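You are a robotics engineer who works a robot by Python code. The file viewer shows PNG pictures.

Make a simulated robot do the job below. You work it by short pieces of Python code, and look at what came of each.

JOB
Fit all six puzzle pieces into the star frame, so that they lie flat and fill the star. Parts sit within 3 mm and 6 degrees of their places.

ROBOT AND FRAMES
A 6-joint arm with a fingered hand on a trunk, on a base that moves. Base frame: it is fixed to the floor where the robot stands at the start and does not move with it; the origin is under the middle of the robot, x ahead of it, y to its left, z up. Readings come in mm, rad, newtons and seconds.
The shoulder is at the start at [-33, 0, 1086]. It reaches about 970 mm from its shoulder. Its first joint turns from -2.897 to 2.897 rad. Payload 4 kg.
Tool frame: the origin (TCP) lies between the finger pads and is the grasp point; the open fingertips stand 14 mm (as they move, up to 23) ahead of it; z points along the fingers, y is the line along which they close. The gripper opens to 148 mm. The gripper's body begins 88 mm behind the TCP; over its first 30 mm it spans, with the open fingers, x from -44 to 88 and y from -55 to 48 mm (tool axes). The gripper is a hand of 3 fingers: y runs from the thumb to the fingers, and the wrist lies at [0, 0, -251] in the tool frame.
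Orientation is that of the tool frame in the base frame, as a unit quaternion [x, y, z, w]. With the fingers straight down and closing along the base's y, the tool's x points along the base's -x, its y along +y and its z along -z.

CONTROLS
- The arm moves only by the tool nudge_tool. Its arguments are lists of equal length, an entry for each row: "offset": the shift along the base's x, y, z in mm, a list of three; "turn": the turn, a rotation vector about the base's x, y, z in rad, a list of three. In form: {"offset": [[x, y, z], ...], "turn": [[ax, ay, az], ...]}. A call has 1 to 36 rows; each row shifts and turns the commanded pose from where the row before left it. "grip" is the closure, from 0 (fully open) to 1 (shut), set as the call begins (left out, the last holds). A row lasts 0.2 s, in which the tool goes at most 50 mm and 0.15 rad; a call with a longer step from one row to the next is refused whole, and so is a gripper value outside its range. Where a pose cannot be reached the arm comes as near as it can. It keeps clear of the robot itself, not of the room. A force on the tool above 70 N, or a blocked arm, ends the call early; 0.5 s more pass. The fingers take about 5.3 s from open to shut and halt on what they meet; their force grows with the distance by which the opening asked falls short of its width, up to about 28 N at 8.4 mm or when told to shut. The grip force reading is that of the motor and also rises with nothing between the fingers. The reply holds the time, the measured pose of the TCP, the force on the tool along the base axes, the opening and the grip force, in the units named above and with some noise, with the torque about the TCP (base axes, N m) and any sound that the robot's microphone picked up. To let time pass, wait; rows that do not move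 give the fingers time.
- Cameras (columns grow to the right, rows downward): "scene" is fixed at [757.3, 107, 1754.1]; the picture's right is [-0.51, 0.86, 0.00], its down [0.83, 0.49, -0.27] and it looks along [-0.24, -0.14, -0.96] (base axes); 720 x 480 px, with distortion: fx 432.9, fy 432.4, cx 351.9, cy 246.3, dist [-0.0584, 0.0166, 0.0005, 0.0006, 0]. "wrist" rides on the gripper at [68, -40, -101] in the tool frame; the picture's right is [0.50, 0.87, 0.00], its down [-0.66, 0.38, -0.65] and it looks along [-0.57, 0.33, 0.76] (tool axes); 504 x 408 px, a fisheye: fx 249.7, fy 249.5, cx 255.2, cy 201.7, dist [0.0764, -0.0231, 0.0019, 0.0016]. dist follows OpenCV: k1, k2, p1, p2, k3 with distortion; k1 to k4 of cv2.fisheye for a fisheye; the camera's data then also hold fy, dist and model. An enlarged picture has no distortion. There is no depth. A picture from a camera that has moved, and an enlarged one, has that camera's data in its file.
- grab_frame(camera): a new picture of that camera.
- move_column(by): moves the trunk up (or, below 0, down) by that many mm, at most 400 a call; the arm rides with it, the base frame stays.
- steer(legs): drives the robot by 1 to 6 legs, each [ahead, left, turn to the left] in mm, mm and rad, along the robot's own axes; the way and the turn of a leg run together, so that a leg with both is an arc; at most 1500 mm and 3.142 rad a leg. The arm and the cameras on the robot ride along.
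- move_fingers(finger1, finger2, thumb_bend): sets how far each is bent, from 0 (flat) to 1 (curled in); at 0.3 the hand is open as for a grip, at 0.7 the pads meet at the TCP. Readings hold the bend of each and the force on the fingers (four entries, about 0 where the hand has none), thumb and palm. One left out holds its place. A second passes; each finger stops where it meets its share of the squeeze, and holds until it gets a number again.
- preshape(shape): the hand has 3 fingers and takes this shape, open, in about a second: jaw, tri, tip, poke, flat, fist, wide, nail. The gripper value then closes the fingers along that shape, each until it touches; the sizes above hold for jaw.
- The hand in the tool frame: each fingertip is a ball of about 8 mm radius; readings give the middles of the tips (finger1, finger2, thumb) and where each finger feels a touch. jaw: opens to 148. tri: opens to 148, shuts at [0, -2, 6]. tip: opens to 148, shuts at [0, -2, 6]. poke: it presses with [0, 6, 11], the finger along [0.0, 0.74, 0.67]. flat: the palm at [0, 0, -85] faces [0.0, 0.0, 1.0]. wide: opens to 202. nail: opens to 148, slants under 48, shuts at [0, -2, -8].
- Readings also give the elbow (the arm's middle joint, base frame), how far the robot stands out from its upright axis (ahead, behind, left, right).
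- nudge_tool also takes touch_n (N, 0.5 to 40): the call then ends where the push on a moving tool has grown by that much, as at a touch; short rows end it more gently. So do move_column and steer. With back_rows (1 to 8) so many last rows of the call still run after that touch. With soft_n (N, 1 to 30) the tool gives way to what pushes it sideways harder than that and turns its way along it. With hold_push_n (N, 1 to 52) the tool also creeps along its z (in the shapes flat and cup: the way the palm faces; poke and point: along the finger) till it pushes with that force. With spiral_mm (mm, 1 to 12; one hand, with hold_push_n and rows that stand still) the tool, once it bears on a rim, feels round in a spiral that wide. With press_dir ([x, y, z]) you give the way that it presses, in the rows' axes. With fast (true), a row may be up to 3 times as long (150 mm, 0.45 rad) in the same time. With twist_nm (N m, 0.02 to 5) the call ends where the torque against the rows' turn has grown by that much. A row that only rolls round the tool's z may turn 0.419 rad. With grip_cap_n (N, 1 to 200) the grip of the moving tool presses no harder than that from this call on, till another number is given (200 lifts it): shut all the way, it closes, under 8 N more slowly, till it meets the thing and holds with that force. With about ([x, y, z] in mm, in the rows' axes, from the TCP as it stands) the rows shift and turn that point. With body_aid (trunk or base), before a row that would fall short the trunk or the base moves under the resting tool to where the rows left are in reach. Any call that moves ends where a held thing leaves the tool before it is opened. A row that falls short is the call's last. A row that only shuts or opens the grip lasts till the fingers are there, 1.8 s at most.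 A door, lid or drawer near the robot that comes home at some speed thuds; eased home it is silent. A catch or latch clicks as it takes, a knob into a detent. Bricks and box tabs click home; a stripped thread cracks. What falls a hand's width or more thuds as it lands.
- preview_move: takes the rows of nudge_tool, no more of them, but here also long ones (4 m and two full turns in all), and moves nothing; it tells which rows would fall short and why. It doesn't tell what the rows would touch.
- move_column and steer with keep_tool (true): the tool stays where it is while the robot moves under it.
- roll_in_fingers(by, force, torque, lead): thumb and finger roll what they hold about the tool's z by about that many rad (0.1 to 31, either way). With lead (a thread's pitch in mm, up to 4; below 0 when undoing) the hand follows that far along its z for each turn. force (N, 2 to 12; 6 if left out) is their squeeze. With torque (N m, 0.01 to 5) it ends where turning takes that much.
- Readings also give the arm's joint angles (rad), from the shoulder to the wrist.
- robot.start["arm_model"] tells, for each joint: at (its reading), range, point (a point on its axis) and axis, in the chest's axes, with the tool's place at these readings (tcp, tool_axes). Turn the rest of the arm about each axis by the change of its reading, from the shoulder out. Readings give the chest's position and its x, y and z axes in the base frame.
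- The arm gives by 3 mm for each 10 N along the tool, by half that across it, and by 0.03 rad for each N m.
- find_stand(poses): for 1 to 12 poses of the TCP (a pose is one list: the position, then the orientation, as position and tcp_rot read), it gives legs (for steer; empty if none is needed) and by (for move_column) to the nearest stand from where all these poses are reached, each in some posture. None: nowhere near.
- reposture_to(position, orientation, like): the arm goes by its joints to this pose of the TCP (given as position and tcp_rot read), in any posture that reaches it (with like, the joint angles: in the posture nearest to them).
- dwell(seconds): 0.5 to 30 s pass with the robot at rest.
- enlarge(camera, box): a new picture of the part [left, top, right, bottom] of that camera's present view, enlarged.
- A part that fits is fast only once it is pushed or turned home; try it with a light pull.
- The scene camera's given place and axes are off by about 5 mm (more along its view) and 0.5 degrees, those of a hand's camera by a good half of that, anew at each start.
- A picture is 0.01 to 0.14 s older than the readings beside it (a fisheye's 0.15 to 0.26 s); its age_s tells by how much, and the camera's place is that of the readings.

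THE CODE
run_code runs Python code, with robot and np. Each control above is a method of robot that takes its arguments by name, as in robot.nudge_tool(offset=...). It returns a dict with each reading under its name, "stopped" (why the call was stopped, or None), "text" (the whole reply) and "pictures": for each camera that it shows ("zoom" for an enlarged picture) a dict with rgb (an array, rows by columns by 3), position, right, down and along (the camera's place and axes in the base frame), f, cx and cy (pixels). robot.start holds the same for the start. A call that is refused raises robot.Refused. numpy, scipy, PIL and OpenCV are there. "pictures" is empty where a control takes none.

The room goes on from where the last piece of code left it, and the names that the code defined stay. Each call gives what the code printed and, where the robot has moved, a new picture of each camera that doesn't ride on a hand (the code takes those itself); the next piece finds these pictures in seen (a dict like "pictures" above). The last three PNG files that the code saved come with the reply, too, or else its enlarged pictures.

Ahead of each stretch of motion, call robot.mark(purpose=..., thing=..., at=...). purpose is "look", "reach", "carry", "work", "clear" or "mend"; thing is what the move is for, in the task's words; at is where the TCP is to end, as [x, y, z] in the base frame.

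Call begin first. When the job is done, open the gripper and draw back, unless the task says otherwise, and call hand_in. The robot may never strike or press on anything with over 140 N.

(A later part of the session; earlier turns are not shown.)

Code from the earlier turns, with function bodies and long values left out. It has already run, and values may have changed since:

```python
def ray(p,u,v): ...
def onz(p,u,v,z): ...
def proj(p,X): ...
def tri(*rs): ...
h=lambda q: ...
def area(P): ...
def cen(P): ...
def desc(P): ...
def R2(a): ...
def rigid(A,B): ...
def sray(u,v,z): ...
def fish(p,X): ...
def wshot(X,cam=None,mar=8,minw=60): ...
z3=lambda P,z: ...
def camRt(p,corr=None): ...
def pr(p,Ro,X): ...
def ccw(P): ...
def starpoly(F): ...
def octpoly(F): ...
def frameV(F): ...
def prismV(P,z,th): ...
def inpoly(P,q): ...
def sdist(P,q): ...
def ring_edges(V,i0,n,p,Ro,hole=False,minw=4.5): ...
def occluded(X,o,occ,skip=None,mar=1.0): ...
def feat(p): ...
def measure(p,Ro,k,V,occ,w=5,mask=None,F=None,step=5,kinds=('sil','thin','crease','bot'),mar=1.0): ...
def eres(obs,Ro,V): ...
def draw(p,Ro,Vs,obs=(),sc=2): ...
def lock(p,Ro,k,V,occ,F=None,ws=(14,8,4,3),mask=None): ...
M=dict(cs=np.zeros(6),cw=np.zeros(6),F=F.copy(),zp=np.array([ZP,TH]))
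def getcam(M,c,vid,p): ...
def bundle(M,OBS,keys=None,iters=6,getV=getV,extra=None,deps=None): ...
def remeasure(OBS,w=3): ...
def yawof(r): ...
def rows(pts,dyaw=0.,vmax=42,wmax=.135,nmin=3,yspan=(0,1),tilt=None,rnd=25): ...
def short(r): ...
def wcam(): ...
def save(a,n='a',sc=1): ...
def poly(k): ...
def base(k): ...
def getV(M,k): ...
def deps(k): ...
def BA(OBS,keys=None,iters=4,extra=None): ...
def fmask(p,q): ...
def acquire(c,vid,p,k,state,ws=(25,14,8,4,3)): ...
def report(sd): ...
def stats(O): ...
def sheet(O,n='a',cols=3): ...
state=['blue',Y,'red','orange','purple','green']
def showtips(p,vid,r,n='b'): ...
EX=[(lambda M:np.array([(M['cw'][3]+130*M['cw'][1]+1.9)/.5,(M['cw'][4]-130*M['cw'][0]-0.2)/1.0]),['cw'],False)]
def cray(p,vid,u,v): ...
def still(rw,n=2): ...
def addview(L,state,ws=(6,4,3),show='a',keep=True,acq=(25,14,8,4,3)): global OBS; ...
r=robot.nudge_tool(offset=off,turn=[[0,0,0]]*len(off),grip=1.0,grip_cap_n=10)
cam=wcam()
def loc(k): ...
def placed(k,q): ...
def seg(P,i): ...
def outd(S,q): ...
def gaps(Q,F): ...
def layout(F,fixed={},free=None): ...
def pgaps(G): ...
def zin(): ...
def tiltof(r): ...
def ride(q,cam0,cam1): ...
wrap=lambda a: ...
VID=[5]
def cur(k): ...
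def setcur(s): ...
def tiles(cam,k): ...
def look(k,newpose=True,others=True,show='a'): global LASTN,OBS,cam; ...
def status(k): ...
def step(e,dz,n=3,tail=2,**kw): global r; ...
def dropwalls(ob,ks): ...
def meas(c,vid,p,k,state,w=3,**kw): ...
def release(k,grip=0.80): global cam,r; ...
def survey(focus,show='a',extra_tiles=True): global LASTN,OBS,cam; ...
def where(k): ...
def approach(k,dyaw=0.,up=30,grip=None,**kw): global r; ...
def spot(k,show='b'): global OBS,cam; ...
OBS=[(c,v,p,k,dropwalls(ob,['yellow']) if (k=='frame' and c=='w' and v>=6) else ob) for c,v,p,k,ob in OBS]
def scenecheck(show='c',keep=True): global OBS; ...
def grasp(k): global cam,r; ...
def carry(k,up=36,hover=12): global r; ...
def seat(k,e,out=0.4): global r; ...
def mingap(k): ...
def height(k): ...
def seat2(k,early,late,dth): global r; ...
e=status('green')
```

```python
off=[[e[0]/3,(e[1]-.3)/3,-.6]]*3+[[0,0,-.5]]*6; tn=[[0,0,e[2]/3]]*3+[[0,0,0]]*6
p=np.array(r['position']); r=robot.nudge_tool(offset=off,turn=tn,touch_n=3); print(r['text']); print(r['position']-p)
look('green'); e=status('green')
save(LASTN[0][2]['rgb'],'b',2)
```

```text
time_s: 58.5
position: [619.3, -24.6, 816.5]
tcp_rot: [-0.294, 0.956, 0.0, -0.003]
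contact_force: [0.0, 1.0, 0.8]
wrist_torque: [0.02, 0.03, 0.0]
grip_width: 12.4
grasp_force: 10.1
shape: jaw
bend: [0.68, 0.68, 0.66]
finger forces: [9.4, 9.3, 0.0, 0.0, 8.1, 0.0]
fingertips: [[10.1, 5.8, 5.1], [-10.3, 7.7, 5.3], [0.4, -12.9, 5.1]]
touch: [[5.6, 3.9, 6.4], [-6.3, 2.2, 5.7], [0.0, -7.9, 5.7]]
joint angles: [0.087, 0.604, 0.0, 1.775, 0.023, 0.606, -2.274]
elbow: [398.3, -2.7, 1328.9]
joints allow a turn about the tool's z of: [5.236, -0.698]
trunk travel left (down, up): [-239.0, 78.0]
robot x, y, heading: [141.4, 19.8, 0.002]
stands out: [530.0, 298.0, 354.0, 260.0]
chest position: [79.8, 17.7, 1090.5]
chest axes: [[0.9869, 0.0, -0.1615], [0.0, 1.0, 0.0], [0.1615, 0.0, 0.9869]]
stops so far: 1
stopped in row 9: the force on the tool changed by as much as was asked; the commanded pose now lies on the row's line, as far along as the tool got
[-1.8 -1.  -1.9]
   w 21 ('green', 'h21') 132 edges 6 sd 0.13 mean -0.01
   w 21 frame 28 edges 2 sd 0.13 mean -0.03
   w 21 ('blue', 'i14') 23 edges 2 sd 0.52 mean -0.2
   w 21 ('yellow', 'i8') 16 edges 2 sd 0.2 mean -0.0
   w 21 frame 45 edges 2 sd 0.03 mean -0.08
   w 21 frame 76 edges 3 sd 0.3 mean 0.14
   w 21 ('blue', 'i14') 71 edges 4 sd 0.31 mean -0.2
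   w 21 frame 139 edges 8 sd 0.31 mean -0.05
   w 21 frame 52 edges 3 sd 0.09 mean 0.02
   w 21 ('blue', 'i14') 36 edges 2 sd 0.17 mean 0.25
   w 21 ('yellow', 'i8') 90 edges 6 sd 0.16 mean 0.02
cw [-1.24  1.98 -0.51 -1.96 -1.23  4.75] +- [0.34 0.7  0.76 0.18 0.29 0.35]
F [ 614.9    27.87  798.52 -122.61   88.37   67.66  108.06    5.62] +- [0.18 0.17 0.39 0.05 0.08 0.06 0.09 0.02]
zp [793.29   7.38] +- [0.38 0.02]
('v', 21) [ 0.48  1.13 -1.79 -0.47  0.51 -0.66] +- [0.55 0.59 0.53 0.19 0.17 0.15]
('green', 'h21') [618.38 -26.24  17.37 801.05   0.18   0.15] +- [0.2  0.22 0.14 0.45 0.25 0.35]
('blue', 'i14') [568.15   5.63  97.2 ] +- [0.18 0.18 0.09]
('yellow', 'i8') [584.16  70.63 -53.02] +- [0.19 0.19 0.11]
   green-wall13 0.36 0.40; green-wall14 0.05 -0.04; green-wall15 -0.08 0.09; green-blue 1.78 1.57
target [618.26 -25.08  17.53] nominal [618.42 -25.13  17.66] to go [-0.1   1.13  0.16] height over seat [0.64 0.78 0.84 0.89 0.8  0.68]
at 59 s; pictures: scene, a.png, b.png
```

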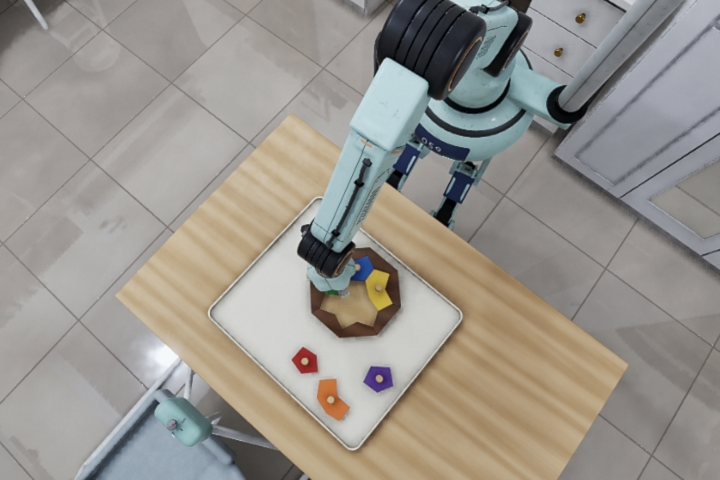

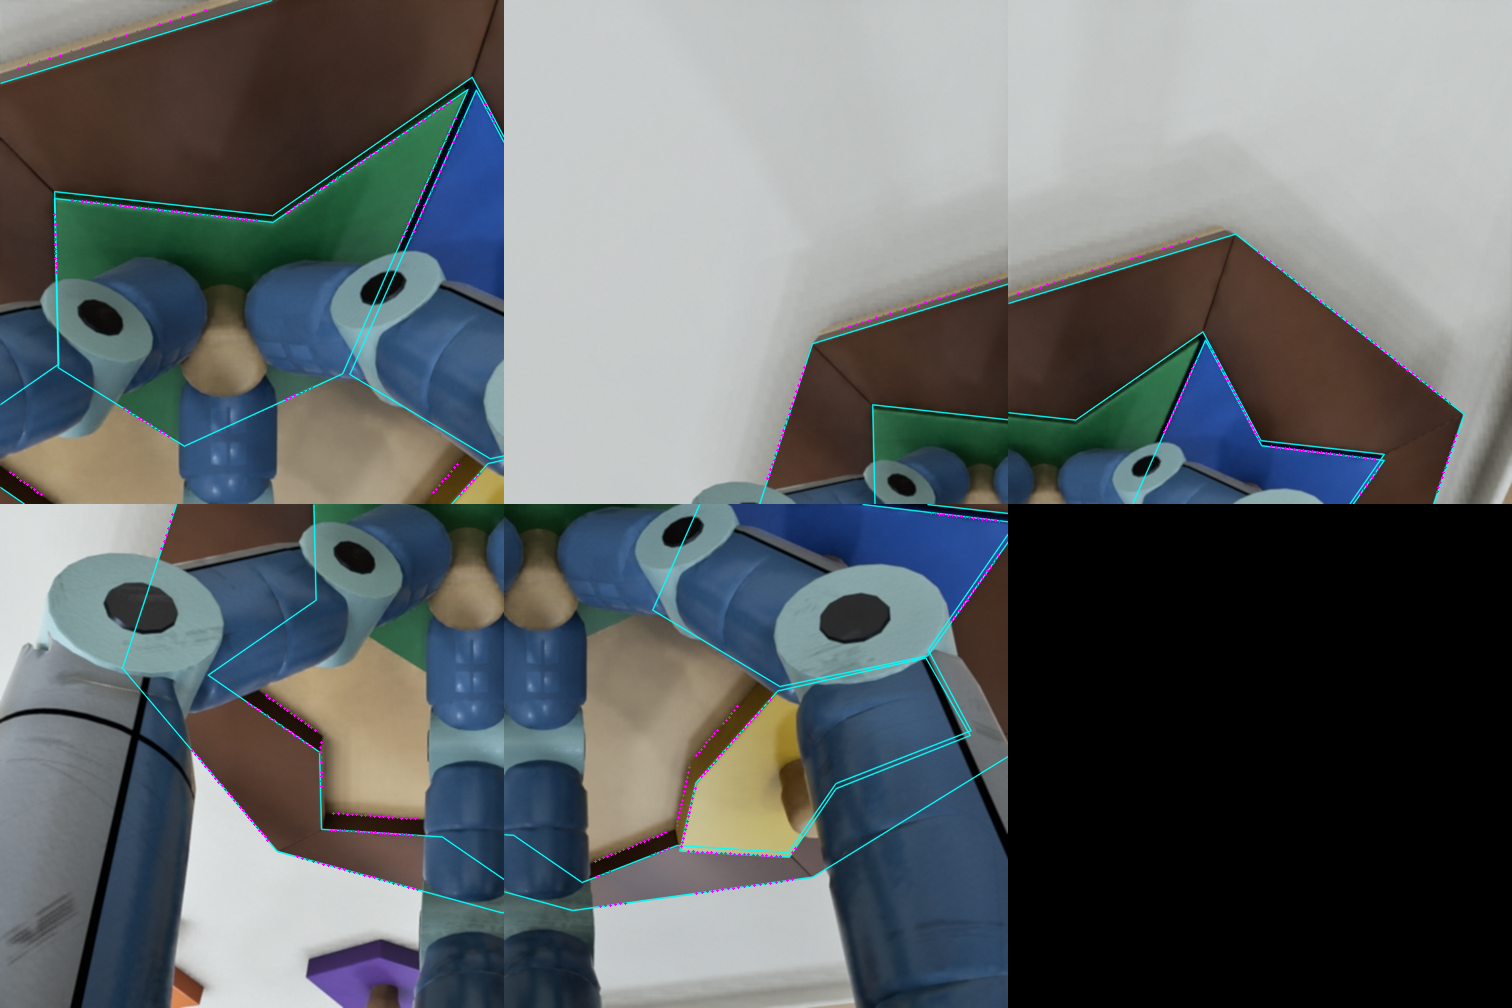

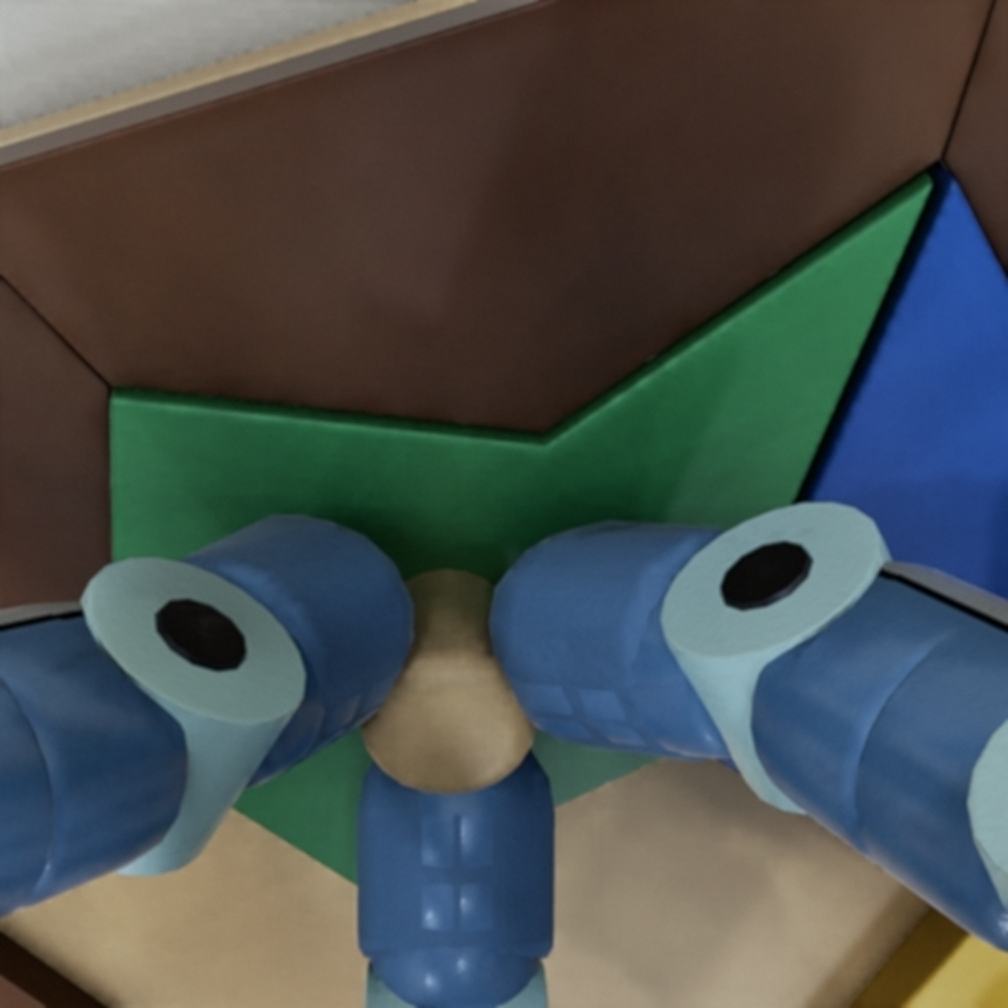

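```python
def release(k,grip=0.80):
    global r,cam
    robot.mark(purpose='clear',thing=k+' puzzle piece',at=(np.array(r['position'])+[0,0,60 if k=='green' else 30]).tolist())
    r=robot.nudge_tool(offset=[[0,0,0]]*3,turn=[[0,0,0]]*3,grip=grip); short(r)
    fs=[]
    for a in [k]+[base(s) for s in state if isinstance(s,tuple) and s[1].startswith('i')]:
        s=(a,'i%d'%VID[0]); M[s]=M[cur(a)][:3].copy(); old=cur(a); setcur(s); fs.append(s)
        if a!=k: EX.append((lambda M,s=s,old=old:(M[s]-M[old])/[.3,.3,.008],[s,old],False))
    survey(fs[:1])
OBS=[o for o in OBS if not (o[3]==('blue','i14') and o[1] in (20,21))]
release('green')
r=robot.move_column(by=60); print(r['text']); short(r)
g=np.r_[where('orange')+[1.5,.5],809]; print(g)
for lean in (0,.02,.035):
  for dx in (0,5,10,15):
    print(lean,dx,robot.preview_move(offset=[(g+[dx,0,0]-r['position']).tolist()],turn=[[0,-lean,0]])['text'].split('\n')[0][:100])
```

```text
t 60.0 pos [619.3, -24.6, 816.1] rot mrad [-1.76  5.73  0.  ] yaw 34.19 F [-0.6, -0.3, 0.5] w 30.1 gf 0.0 
  ff [0.1, 0.0, 0.0, 0.0, 0.0, 0.1] tips [[20.1, 11.7, 5.5], [-19.6, 11.0, 6.7], [-0.7, -22.4, 6.1]] q [0.087, 0.604, 0.0, 1.775, 0.023, 0.606, -2.272] stopped None
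   w 22 frame 33 edges 3 sd 0.11 mean -0.03
   w 22 ('blue', 'i21') 50 edges 3 sd 0.25 mean -0.06
   w 22 ('yellow', 'i21') 10 edges 2 sd 0.13 mean 0.22
   w 22 ('green', 'i21') 141 edges 6 sd 0.21 mean -0.09
   w 22 frame 41 edges 2 sd 0.11 mean 0.03
   w 22 ('green', 'i21') 26 edges 1 sd 0.1 mean -0.29
   w 22 frame 76 edges 3 sd 0.21 mean 0.09
   w 22 ('blue', 'i21') 61 edges 3 sd 0.1 mean -0.25
   w 22 ('green', 'i21') 54 edges 3 sd 0.18 mean -0.3
   w 22 frame 167 edges 8 sd 0.3 mean 0.0
   w 22 ('green', 'i21') 26 edges 1 sd 0.07 mean 0.03
   w 22 frame 67 edges 4 sd 0.11 mean 0.05
   w 22 ('blue', 'i21') 57 edges 3 sd 0.26 mean -0.28
   w 22 ('yellow', 'i21') 101 edges 8 sd 0.12 mean -0.06
   w 22 ('green', 'i21') 14 edges 1 sd 0.07 mean -0.1
F [ 614.88   27.9   798.56 -122.61   88.41   67.68  108.1     5.63] +- [0.17 0.17 0.39 0.05 0.08 0.06 0.09 0.02]
('v', 22) [ 0.41  0.11 -1.19 -0.19  0.39 -0.54] +- [0.58 0.67 0.64 0.2  0.17 0.14]
('blue', 'i21') [568.12   5.78  96.87] +- [0.19 0.19 0.13]
('yellow', 'i21') [584.1   70.75 -53.05] +- [0.21 0.21 0.19]
('green', 'i21') [618.45 -25.72  17.23] +- [0.18 0.17 0.11]
   blue-wall0 0.20 0.48; blue-wall1 0.68 1.19; blue-wall2 0.27 0.80; yellow-wall3 1.28 0.77; yellow-wall4 0.77 0.28; yellow-wall5 0.53 0.23; yellow-wall6 0.14 -0.19; green-wall13 0.33 0.39; green-wall14 0.31 0.34; green-wall15 0.34 0.60; blue-yellow 1.34 0.41; green-blue 1.41 1.33
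time_s: 61.3
position: [617.5, -25.1, 872.5]
tcp_rot: [-0.294, 0.956, 0.0, -0.005]
contact_force: [-0.6, 0.3, -0.2]
wrist_torque: [-0.02, -0.03, -0.01]
grip_width: 30.1
grasp_force: 0.0
shape: jaw
bend: [0.62, 0.62, 0.61]
finger forces: [0.0, 0.0, 0.1, 0.0, 0.1, 0.1]
fingertips: [[20.1, 11.7, 5.5], [-19.6, 11.0, 6.7], [-0.7, -22.4, 6.1]]
joint angles: [0.087, 0.651, 0.0, 1.845, 0.007, 0.557, -2.258]
elbow: [407.4, -0.6, 1401.5]
trunk travel left (down, up): [-299.0, 18.0]
robot x, y, heading: [141.5, 19.8, 0.002]
stands out: [527.0, 260.0, 354.0, 260.0]
chest position: [97.6, 20.2, 1153.9]
chest axes: [[0.995, 0.0, -0.0994], [0.0, 1.0, 0.0], [0.0994, 0.0, 0.995]]
stops so far: 1
t 61.3 pos [617.5, -25.1, 872.5] rot mrad [-2.94  9.56  0.01] yaw 34.19 F [-0.6, 0.3, -0.2] w 30.1 gf 0.0 
  ff [0.0, 0.0, 0.1, 0.0, 0.1, 0.1] tips [[20.1, 11.7, 5.5], [-19.6, 11.0, 6.7], [-0.7, -22.4, 6.1]] q [0.087, 0.651, 0.0, 1.845, 0.007, 0.557, -2.258] stopped None
[840.68 104.11 809.  ]
0 0 every row is in reach
0 5 would fall short: row 1 (row 1: the arm is stretched; short by 7.0 mm and 0.0 rad; no clear posture 
0 10 would fall short: row 1 (row 1: the arm is stretched; short by 12.0 mm and 0.0 rad; no clear posture
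0 15 would fall short: row 1 (row 1: the arm is stretched; short by 18.0 mm and 0.0 rad; no clear posture
0.02 0 every row is in reach
0.02 5 every row is in reach
0.02 10 would fall short: row 1 (row 1: the arm is stretched; short by 6.0 mm and 0.0 rad; no clear posture 
0.02 15 would fall short: row 1 (row 1: the arm is stretched; short by 12.0 mm and 0.0 rad; no clear posture
0.035 0 every row is in reach
0.035 5 every row is in reach
0.035 10 every row is in reach
0.035 15 would fall short: row 1 (row 1: the arm is stretched; short by 8.0 mm and 0.0 rad; no clear posture
at 61 s; pictures: scene, a.png
```

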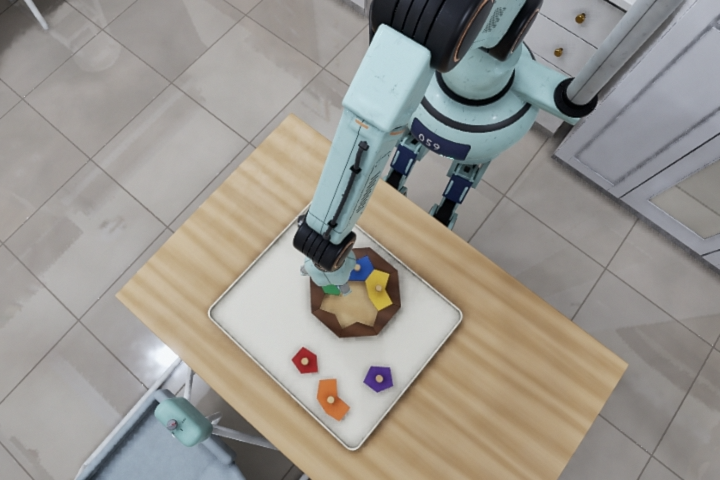

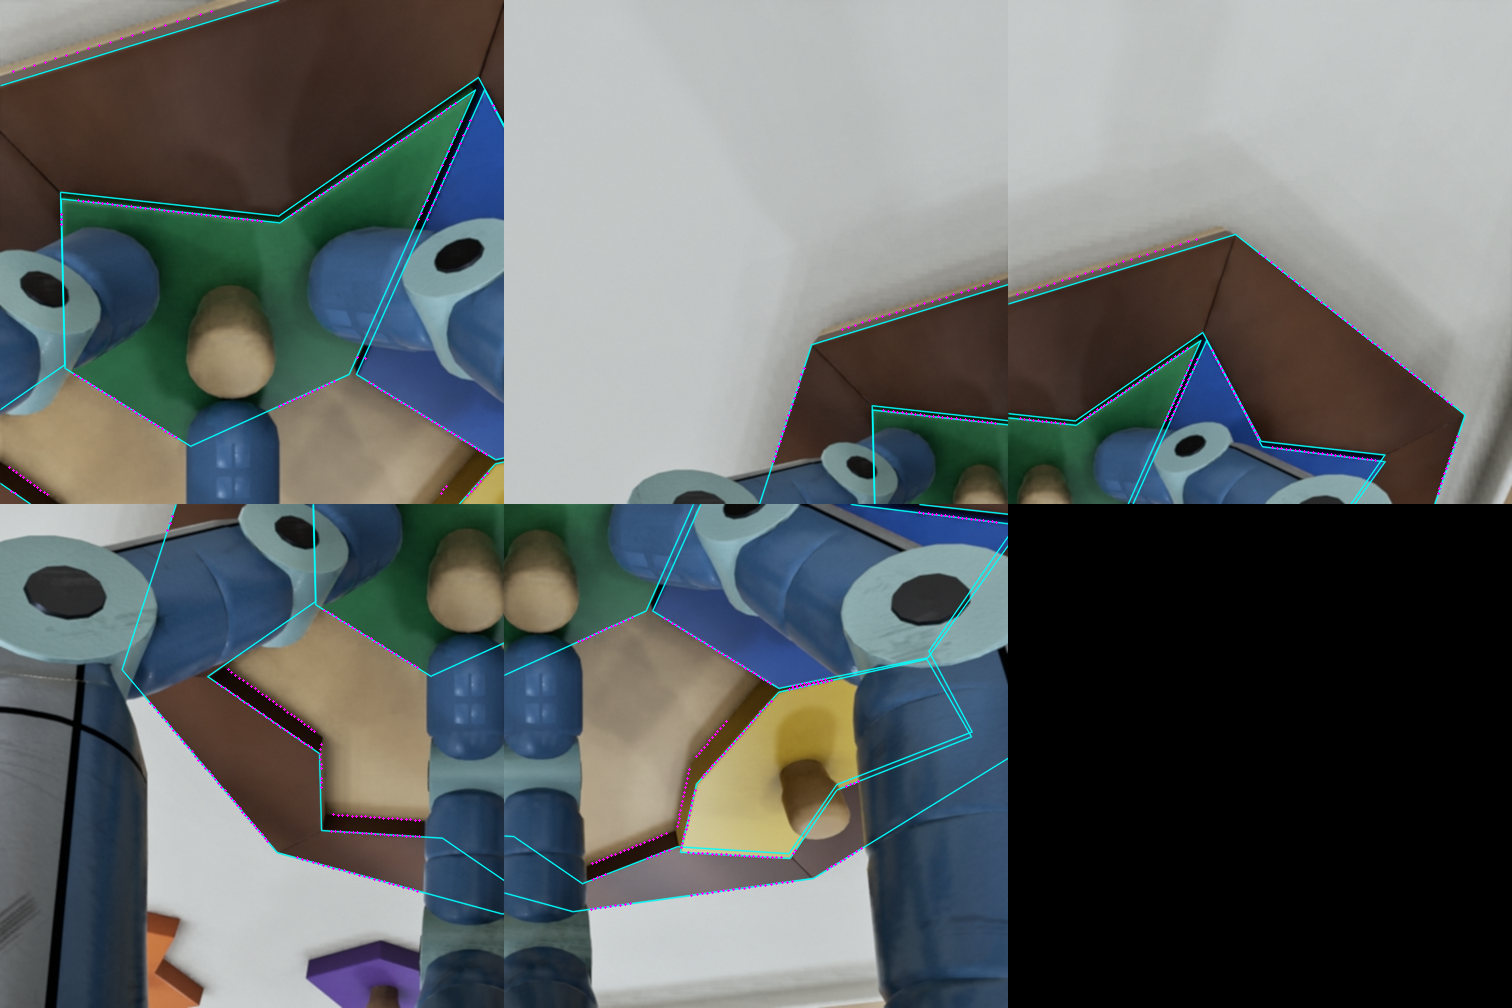

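```python
g=np.r_[where('orange')+[.5,.5],M['zp'][0]+38]; d=g-r['position']
rw=still(rows([[d[0]-10,d[1]-6,d[2]+12],d],0,vmax=36,tilt=np.array([.006,-.04]),rnd=12,nmin=8),3)
pv=robot.preview_move(**rw)['text'].split('\n')[0]; print(pv); assert 'every row' in pv
robot.mark(purpose='reach',thing='orange puzzle piece',at=(g-[0,0,23]).tolist())
r=robot.nudge_tool(**rw); short(r)
spot('orange'); save(cam['rgb'],'c',2)
```

```text
every row is in reach
t 64.1 pos [841.6, 102.4, 832.2] rot mrad [  5.58 -31.75   0.05] yaw 34.19 F [0.8, 0.5, -0.4] w 30.1 gf 0.1 
  ff [0.1, 0.0, 0.1, 0.1, 0.1, 0.0] tips [[20.1, 11.7, 5.5], [-19.6, 11.0, 6.7], [-0.7, -22.4, 6.1]] q [-0.117, 1.306, 0.0, 0.539, -0.01, 1.162, -2.047] stopped None
   w 23 orange 244 edges 9 sd 0.58 mean -0.1
view corr [-0.78  0.61 -0.39  0.22  0.11 -0.52]
ok True [839.25 103.64]
at 64 s; pictures: scene, b.png, c.png
```

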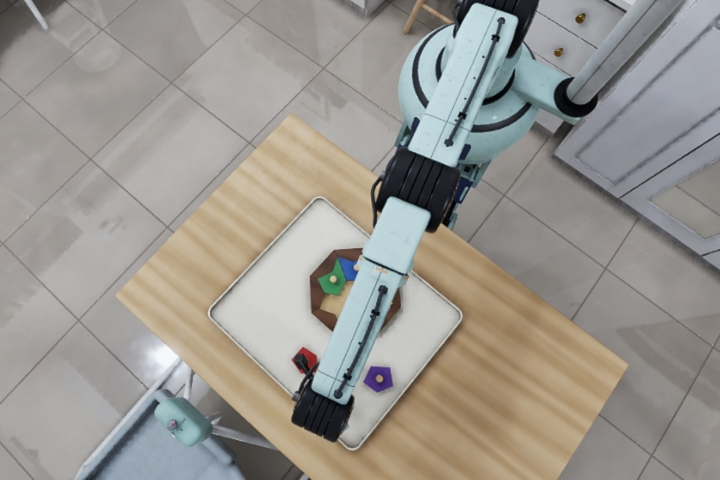

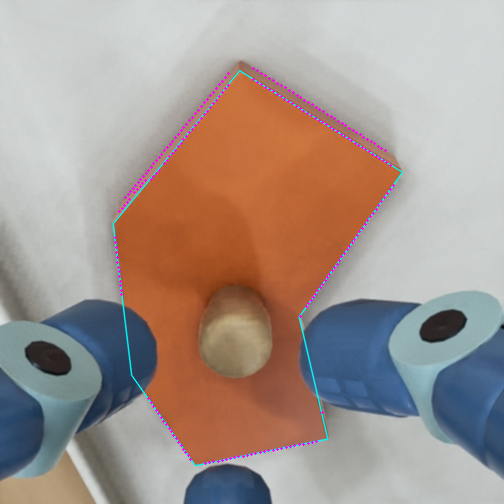

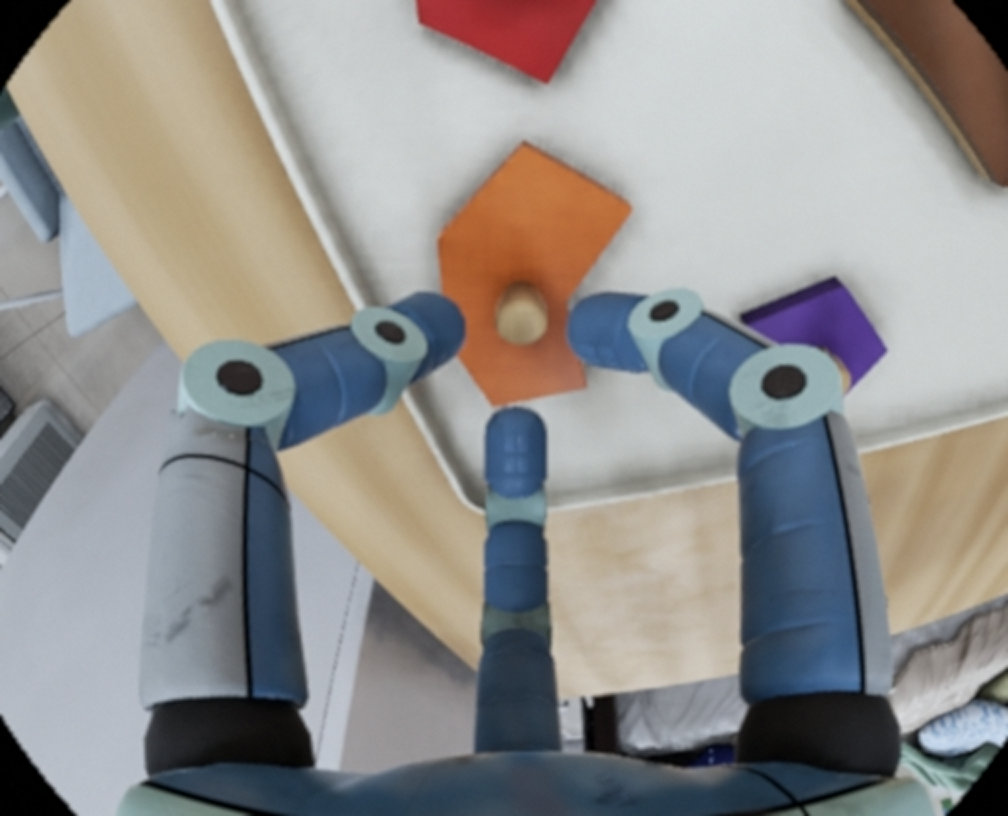

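```python
grasp('orange')
```

```text
to go [ -1.53  -0.06 -25.96] by tcp [-2.35  1.24]
t 65.4 pos [839.1, 104.4, 807.9] rot mrad [  6.9  -29.26   0.05] yaw 34.19 F [0.0, -0.5, 0.6] w 30.1 gf 0.0 
  ff [0.1, 0.0, 0.0, 0.1, 0.1, 0.1] tips [[20.1, 11.7, 5.5], [-19.6, 11.0, 6.7], [-0.7, -22.4, 6.1]] q [-0.115, 1.347, 0.0, 0.527, -0.01, 1.134, -2.047] stopped None
t 67.6 pos [839.4, 104.3, 807.8] rot mrad [  6.17 -33.66   0.06] yaw 34.19 F [0.5, -0.1, 0.3] w 10.8 gf 10.0 
  ff [9.2, 9.0, 0.0, 0.1, 9.2, 0.0] tips [[9.8, 5.6, 5.5], [-10.9, 6.5, 4.1], [-0.5, -14.1, 6.8]] q [-0.115, 1.349, 0.0, 0.527, -0.01, 1.134, -2.047] stopped None
   w 24 ('orange', 'h24') 222 edges 9 sd 0.55 mean -0.04
('orange', 'h24') [838.01 101.91  -1.13 794.99   0.23  -0.52] +- [0.05 0.06 0.09 0.13 0.19 0.2 ]
expected [837.27 102.45 795.59]
at 68 s; pictures: scene, b.png
```

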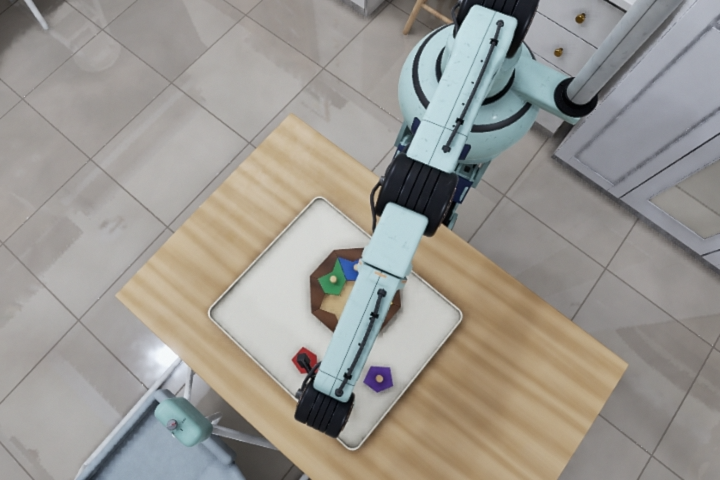

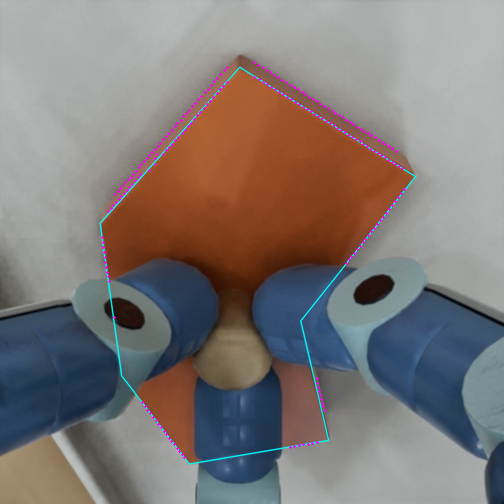

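```python
carry('orange',up=36,hover=13)
look('orange'); e=status('orange')
```

```text
every row is in reach 33 [668.11  21.53 826.14]
t 74.3 pos [669.5, 20.7, 825.7] rot mrad [-18.08  28.87  -0.24] yaw -122.6 F [0.1, -0.1, -0.7] w 10.9 gf 10.1 
  ff [9.6, 8.6, 0.0, 0.1, 9.1, 0.0] tips [[9.8, 5.6, 5.5], [-10.9, 6.5, 4.1], [-0.5, -14.1, 6.8]] q [-0.012, 0.838, 0.0, 1.611, -0.033, 0.621, 0.607] stopped None
   w 25 ('orange', 'h25') 218 edges 9 sd 0.44 mean -0.07
   w 25 frame 44 edges 4 sd 0.1 mean -0.01
   w 25 ('green', 'i21') 18 edges 3 sd 0.26 mean -0.08
   w 25 frame 74 edges 3 sd 0.22 mean -0.11
   w 25 ('blue', 'i21') 46 edges 3 sd 0.3 mean 0.25
   w 25 ('yellow', 'i21') 217 edges 8 sd 0.46 mean 0.01
   w 25 frame 88 edges 3 sd 0.22 mean -0.02
   w 25 frame 34 edges 2 sd 0.09 mean 0.13
   w 25 ('blue', 'i21') 16 edges 1 sd 0.05 mean 0.13
   w 25 ('green', 'i21') 31 edges 3 sd 0.28 mean -0.15
   w 25 frame 21 edges 2 sd 0.09 mean 0.06
cw [-1.26  2.   -0.53 -1.85 -1.04  4.68] +- [0.32 0.65 0.7  0.16 0.28 0.34]
F [ 614.99   28.11  798.53 -122.61   88.43   67.71  108.13    5.61] +- [0.15 0.15 0.39 0.05 0.08 0.06 0.09 0.02]
zp [793.25   7.43] +- [0.38 0.02]
('v', 25) [-0.62  0.55  0.75  0.02  0.59  1.29] +- [0.66 0.55 0.65 0.24 0.22 0.18]
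('orange', 'h25') [ 666.09   21.3  -157.36  813.07   -0.54    1.38] +- [0.16 0.17 0.12 0.42 0.17 0.27]
('blue', 'i21') [568.2    5.77  96.95] +- [0.17 0.17 0.11]
('yellow', 'i21') [584.06  70.58 -53.14] +- [0.17 0.17 0.12]
('green', 'i21') [618.52 -25.64  17.28] +- [0.16 0.16 0.11]
   orange-wall9 -0.02 -0.50; orange-wall10 3.35 2.84; orange-wall11 1.15 0.95; orange-wall12 2.96 2.53; orange-green 0.94 1.50
target [ 666.8    19.32 -158.18] nominal [ 666.86   19.31 -158.09] to go [ 0.89 -1.91 -0.81] height over seat [12.23 11.68 12.42 12.56 13.47 13.5  13.11]
at 74 s; pictures: scene, a.png
```

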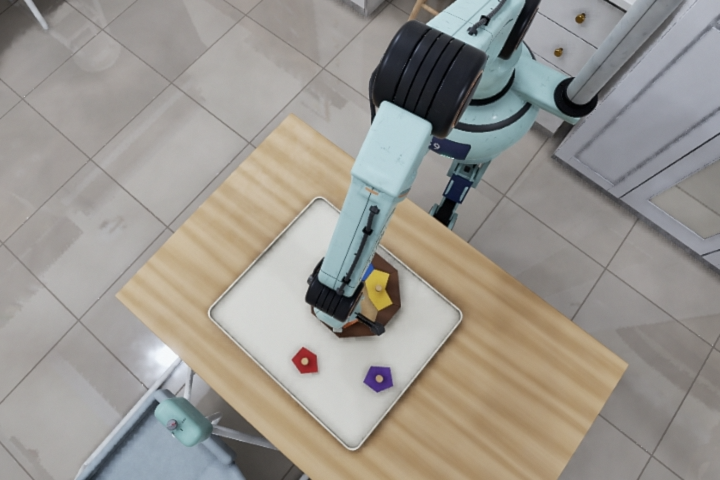

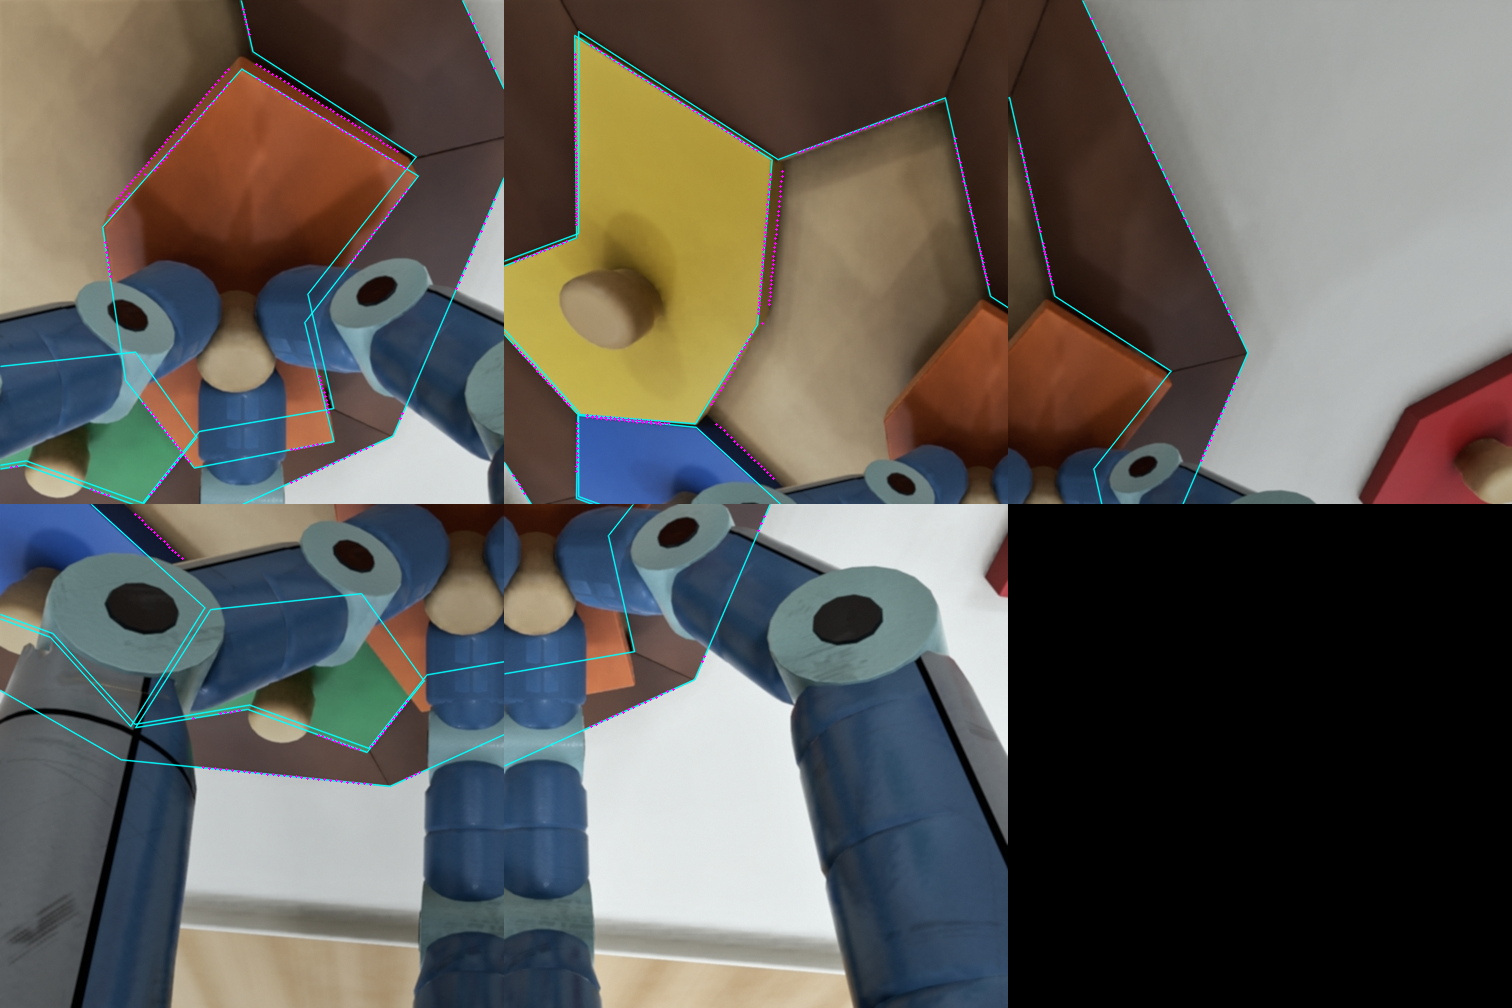

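```python
def step(e,dz,n=3,tail=2,tilt=(0,0),**kw):
    global r
    sh=np.cross([tilt[0],tilt[1],0],[0,0,-21.])
    off=[[(e[0]-sh[0])/n,(e[1]-sh[1])/n,dz/n]]*n+[[0,0,0]]*tail; tn=[[tilt[0]/n,tilt[1]/n,e[2]/n]]*n+[[0,0,0]]*tail
    p=np.array(r['position']); r=robot.nudge_tool(offset=off,turn=tn,**kw); short(r); print('  asked',np.r_[e[:2],dz],'moved',r['position']-p)
step(e+[-.4,0,0],-3.4,tilt=(.009,-.018))
look('orange'); e=status('orange')
```

```text
t 75.4 pos [669.2, 20.1, 823.5] rot mrad [-10.28  14.91  -0.07] yaw -123.53 F [-0.4, -0.3, -0.5] w 10.7 gf 9.9 
  ff [9.5, 9.0, 0.0, 0.0, 9.6, 0.0] tips [[9.8, 5.6, 5.5], [-10.7, 6.4, 6.1], [-0.5, -14.1, 6.8]] q [-0.003, 0.838, 0.0, 1.623, -0.016, 0.593, 0.606] stopped None
  asked [ 0.49 -1.91 -3.4 ] moved [-0.3 -0.6 -2.2]
   w 26 ('orange', 'h26') 218 edges 9 sd 0.46 mean -0.06
   w 26 frame 36 edges 4 sd 0.08 mean -0.02
   w 26 ('green', 'i21') 10 edges 1 sd 0.04 mean 0.04
   w 26 frame 73 edges 2 sd 0.18 mean -0.21
   w 26 ('blue', 'i21') 50 edges 3 sd 0.22 mean 0.13
   w 26 ('yellow', 'i21') 210 edges 8 sd 0.44 mean -0.08
   w 26 frame 83 edges 3 sd 0.18 mean 0.04
   w 26 frame 34 edges 3 sd 0.49 mean 0.01
   w 26 ('blue', 'i21') 12 edges 1 sd 0.04 mean 0.01
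   w 26 ('green', 'i21') 35 edges 3 sd 0.19 mean -0.05
   w 26 frame 21 edges 2 sd 0.06 mean 0.04
cw [-1.28  2.04 -0.51 -1.8  -1.06  4.67] +- [0.32 0.64 0.7  0.15 0.28 0.34]
F [ 614.93   28.14  798.54 -122.61   88.42   67.72  108.12    5.61] +- [0.14 0.14 0.39 0.05 0.08 0.06 0.09 0.02]
zp [793.26   7.44] +- [0.38 0.02]
('v', 26) [ 0.41  1.    1.22  0.48  0.16 -0.3 ] +- [0.61 0.55 0.61 0.22 0.2  0.17]
('orange', 'h26') [ 666.13   19.39 -159.22  809.58    0.83    0.35] +- [0.15 0.16 0.11 0.42 0.16 0.26]
('blue', 'i21') [568.17   5.69  96.97] +- [0.16 0.16 0.11]
('yellow', 'i21') [584.03  70.5  -53.12] +- [0.16 0.16 0.11]
('green', 'i21') [618.47 -25.68  17.29] +- [0.15 0.15 0.1 ]
   orange-wall9 0.60 1.27; orange-wall10 0.87 1.53; orange-wall11 1.49 2.44; orange-wall12 0.79 1.52; orange-green 0.30 -0.22
target [ 666.74   19.33 -158.17] nominal [ 666.79   19.33 -158.08] to go [ 0.65 -0.16  1.05] height over seat [9.87 9.41 9.1  8.53 8.65 9.15 9.68]
at 75 s; pictures: scene, a.png
```

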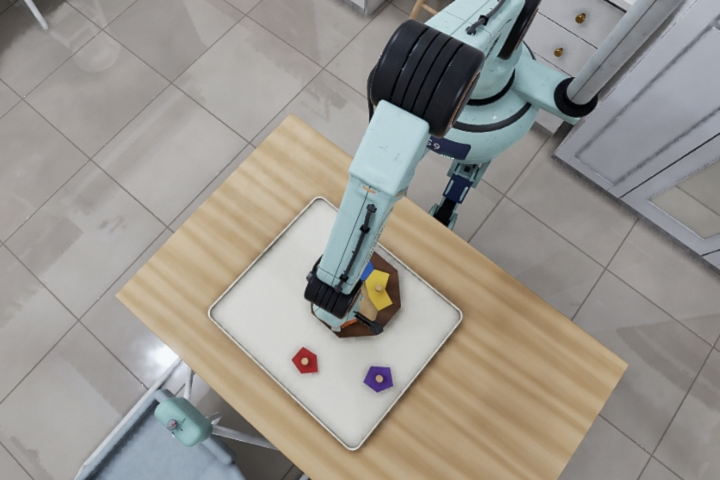

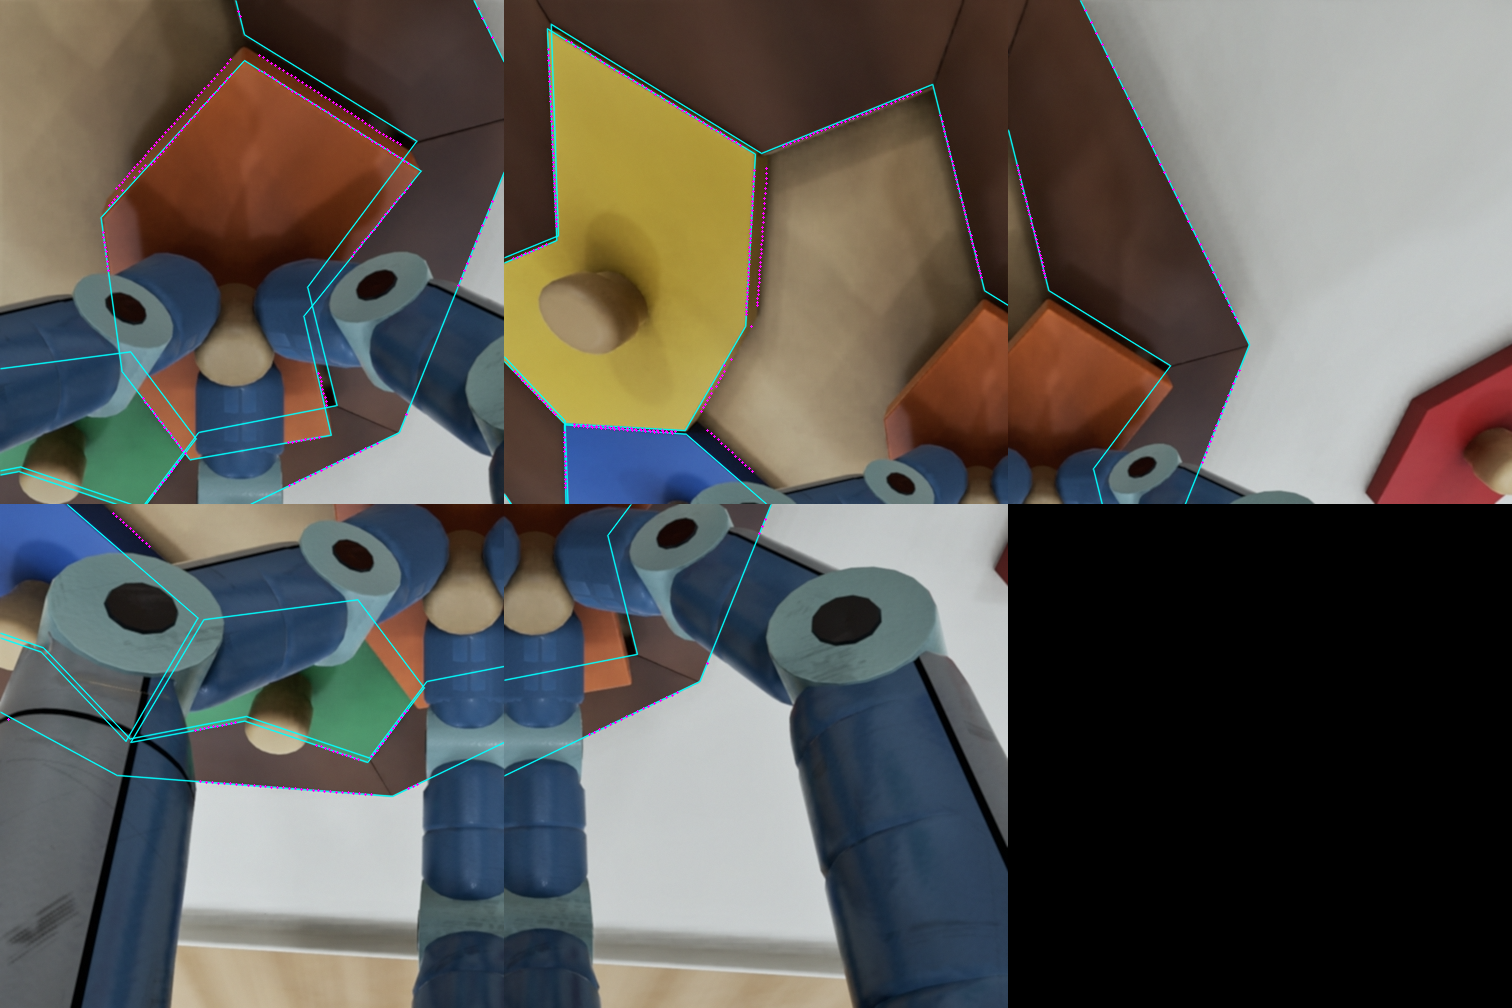

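```python
step(e*[.9,.5,.9],-0.5,n=2)
look('orange'); e=status('orange')
if mingap('orange')>0.25 and np.linalg.norm(e[:2])<0.9:
    seat2('orange',e[:2]*.5,[.3,0],e[2]*.5); look('orange'); e=status('orange')
```

```text
t 76.3 pos [669.3, 18.3, 822.2] rot mrad [-10.37  14.86  -0.07] yaw -122.87 F [0.6, 0.1, 1.0] w 10.7 gf 10.3 
  ff [9.6, 9.0, 0.0, 0.1, 9.5, 0.0] tips [[9.8, 5.6, 5.5], [-10.7, 6.4, 6.1], [-0.5, -14.1, 6.8]] q [-0.003, 0.84, 0.0, 1.623, -0.017, 0.592, 0.59] stopped None
  asked [ 0.59 -0.08 -0.5 ] moved [ 0.1 -1.8 -1.3]
   w 27 ('orange', 'h27') 220 edges 9 sd 0.49 mean -0.07
   w 27 frame 41 edges 4 sd 0.12 mean -0.08
   w 27 ('green', 'i21') 9 edges 1 sd 0.05 mean 0.04
   w 27 frame 73 edges 2 sd 0.2 mean -0.08
   w 27 ('blue', 'i21') 46 edges 3 sd 0.16 mean 0.1
   w 27 ('yellow', 'i21') 204 edges 8 sd 0.32 mean -0.07
   w 27 frame 88 edges 3 sd 0.18 mean -0.0
   w 27 frame 33 edges 2 sd 0.07 mean 0.17
   w 27 ('blue', 'i21') 11 edges 1 sd 0.03 mean -0.02
   w 27 ('green', 'i21') 35 edges 3 sd 0.17 mean -0.01
   w 27 frame 21 edges 2 sd 0.09 mean -0.02
cw [-1.36  1.94 -0.44 -1.81 -1.14  4.67] +- [0.31 0.64 0.7  0.15 0.28 0.34]
F [ 614.9    28.09  798.55 -122.61   88.41   67.73  108.11    5.62] +- [0.13 0.13 0.39 0.05 0.08 0.06 0.09 0.02]
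zp [793.27   7.44] +- [0.38 0.02]
('v', 27) [-0.5  -0.68  0.82 -0.   -1.17  0.34] +- [0.59 0.53 0.59 0.2  0.19 0.16]
('orange', 'h27') [ 666.12   19.4  -158.29  808.49    0.87    0.4 ] +- [0.14 0.15 0.11 0.42 0.16 0.25]
('blue', 'i21') [568.15   5.59  96.99] +- [0.15 0.15 0.11]
('yellow', 'i21') [584.01  70.4  -53.09] +- [0.16 0.15 0.11]
('green', 'i21') [618.44 -25.76  17.29] +- [0.14 0.14 0.1 ]
   orange-wall9 0.89 0.98; orange-wall10 1.56 1.66; orange-wall11 1.38 1.72; orange-wall12 1.04 1.24; orange-green 0.48 0.45
target [ 666.71   19.28 -158.16] nominal [ 666.76   19.28 -158.06] to go [ 0.64 -0.24  0.13] height over seat [8.79 8.29 7.97 7.38 7.5  8.04 8.59]
t 79.0 pos [670.1, 20.2, 813.4] rot mrad [-10.37  14.86  -0.07] yaw -122.87 F [-0.3, 0.1, 0.0] w 11.0 gf 10.3 
  ff [9.8, 9.0, 0.0, 0.0, 9.6, 0.0] tips [[9.8, 5.6, 5.5], [-10.7, 6.4, 6.1], [-0.5, -14.1, 6.8]] q [-0.005, 0.857, 0.0, 1.616, -0.017, 0.581, 0.592] stopped stopped in row 11: the force on the tool changed by as much as was asked; the commanded pose now lies on the row's line, as far along as the tool got
  asked [ 0.62 -0.12] -8.081334345857158 moved [ 0.8  1.9 -8.8]
   w 28 ('orange', 'h28') 188 edges 8 sd 0.53 mean -0.03
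   w 28 frame 26 edges 4 sd 0.13 mean -0.04
   w 28 ('green', 'i21') 20 edges 2 sd 0.07 mean 0.38
   w 28 frame 68 edges 2 sd 0.16 mean -0.09
   w 28 ('blue', 'i21') 47 edges 3 sd 0.17 mean 0.09
   w 28 ('yellow', 'i21') 228 edges 8 sd 0.34 mean -0.12
   w 28 frame 71 edges 3 sd 0.14 mean -0.03
   w 28 frame 32 edges 2 sd 0.03 mean 0.14
   w 28 ('blue', 'i21') 12 edges 2 sd 0.13 mean -0.13
   w 28 ('green', 'i21') 53 edges 4 sd 0.21 mean 0.13
   w 28 frame 25 edges 2 sd 0.1 mean 0.09
cw [-1.42  2.   -0.44 -1.85 -1.17  4.71] +- [0.3  0.64 0.69 0.14 0.28 0.33]
F [ 614.92   28.06  798.55 -122.62   88.4    67.73  108.11    5.61] +- [0.13 0.13 0.39 0.05 0.07 0.06 0.09 0.02]
zp [793.27   7.46] +- [0.38 0.02]
('v', 28) [-0.33  1.28  0.09 -0.52 -0.83  0.59] +- [0.55 0.52 0.55 0.19 0.17 0.15]
('orange', 'h28') [ 666.8    19.8  -157.83  801.      0.34    0.7 ] +- [0.14 0.15 0.12 0.42 0.16 0.25]
('blue', 'i21') [568.18   5.51  96.99] +- [0.14 0.15 0.1 ]
('yellow', 'i21') [584.06  70.32 -53.06] +- [0.15 0.15 0.11]
('green', 'i21') [618.43 -25.84  17.3 ] +- [0.13 0.13 0.1 ]
   orange-wall9 0.45 0.24; orange-wall10 1.57 1.38; orange-wall11 0.66 0.72; orange-wall12 1.34 1.27; orange-green 1.30 1.60
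target [ 666.73   19.25 -158.18] nominal [ 666.77   19.25 -158.08] to go [ 0.02 -0.6  -0.35] height over seat [0.84 0.36 0.42 0.11 0.49 0.82 1.02]
at 79 s; pictures: scene, a.png
```

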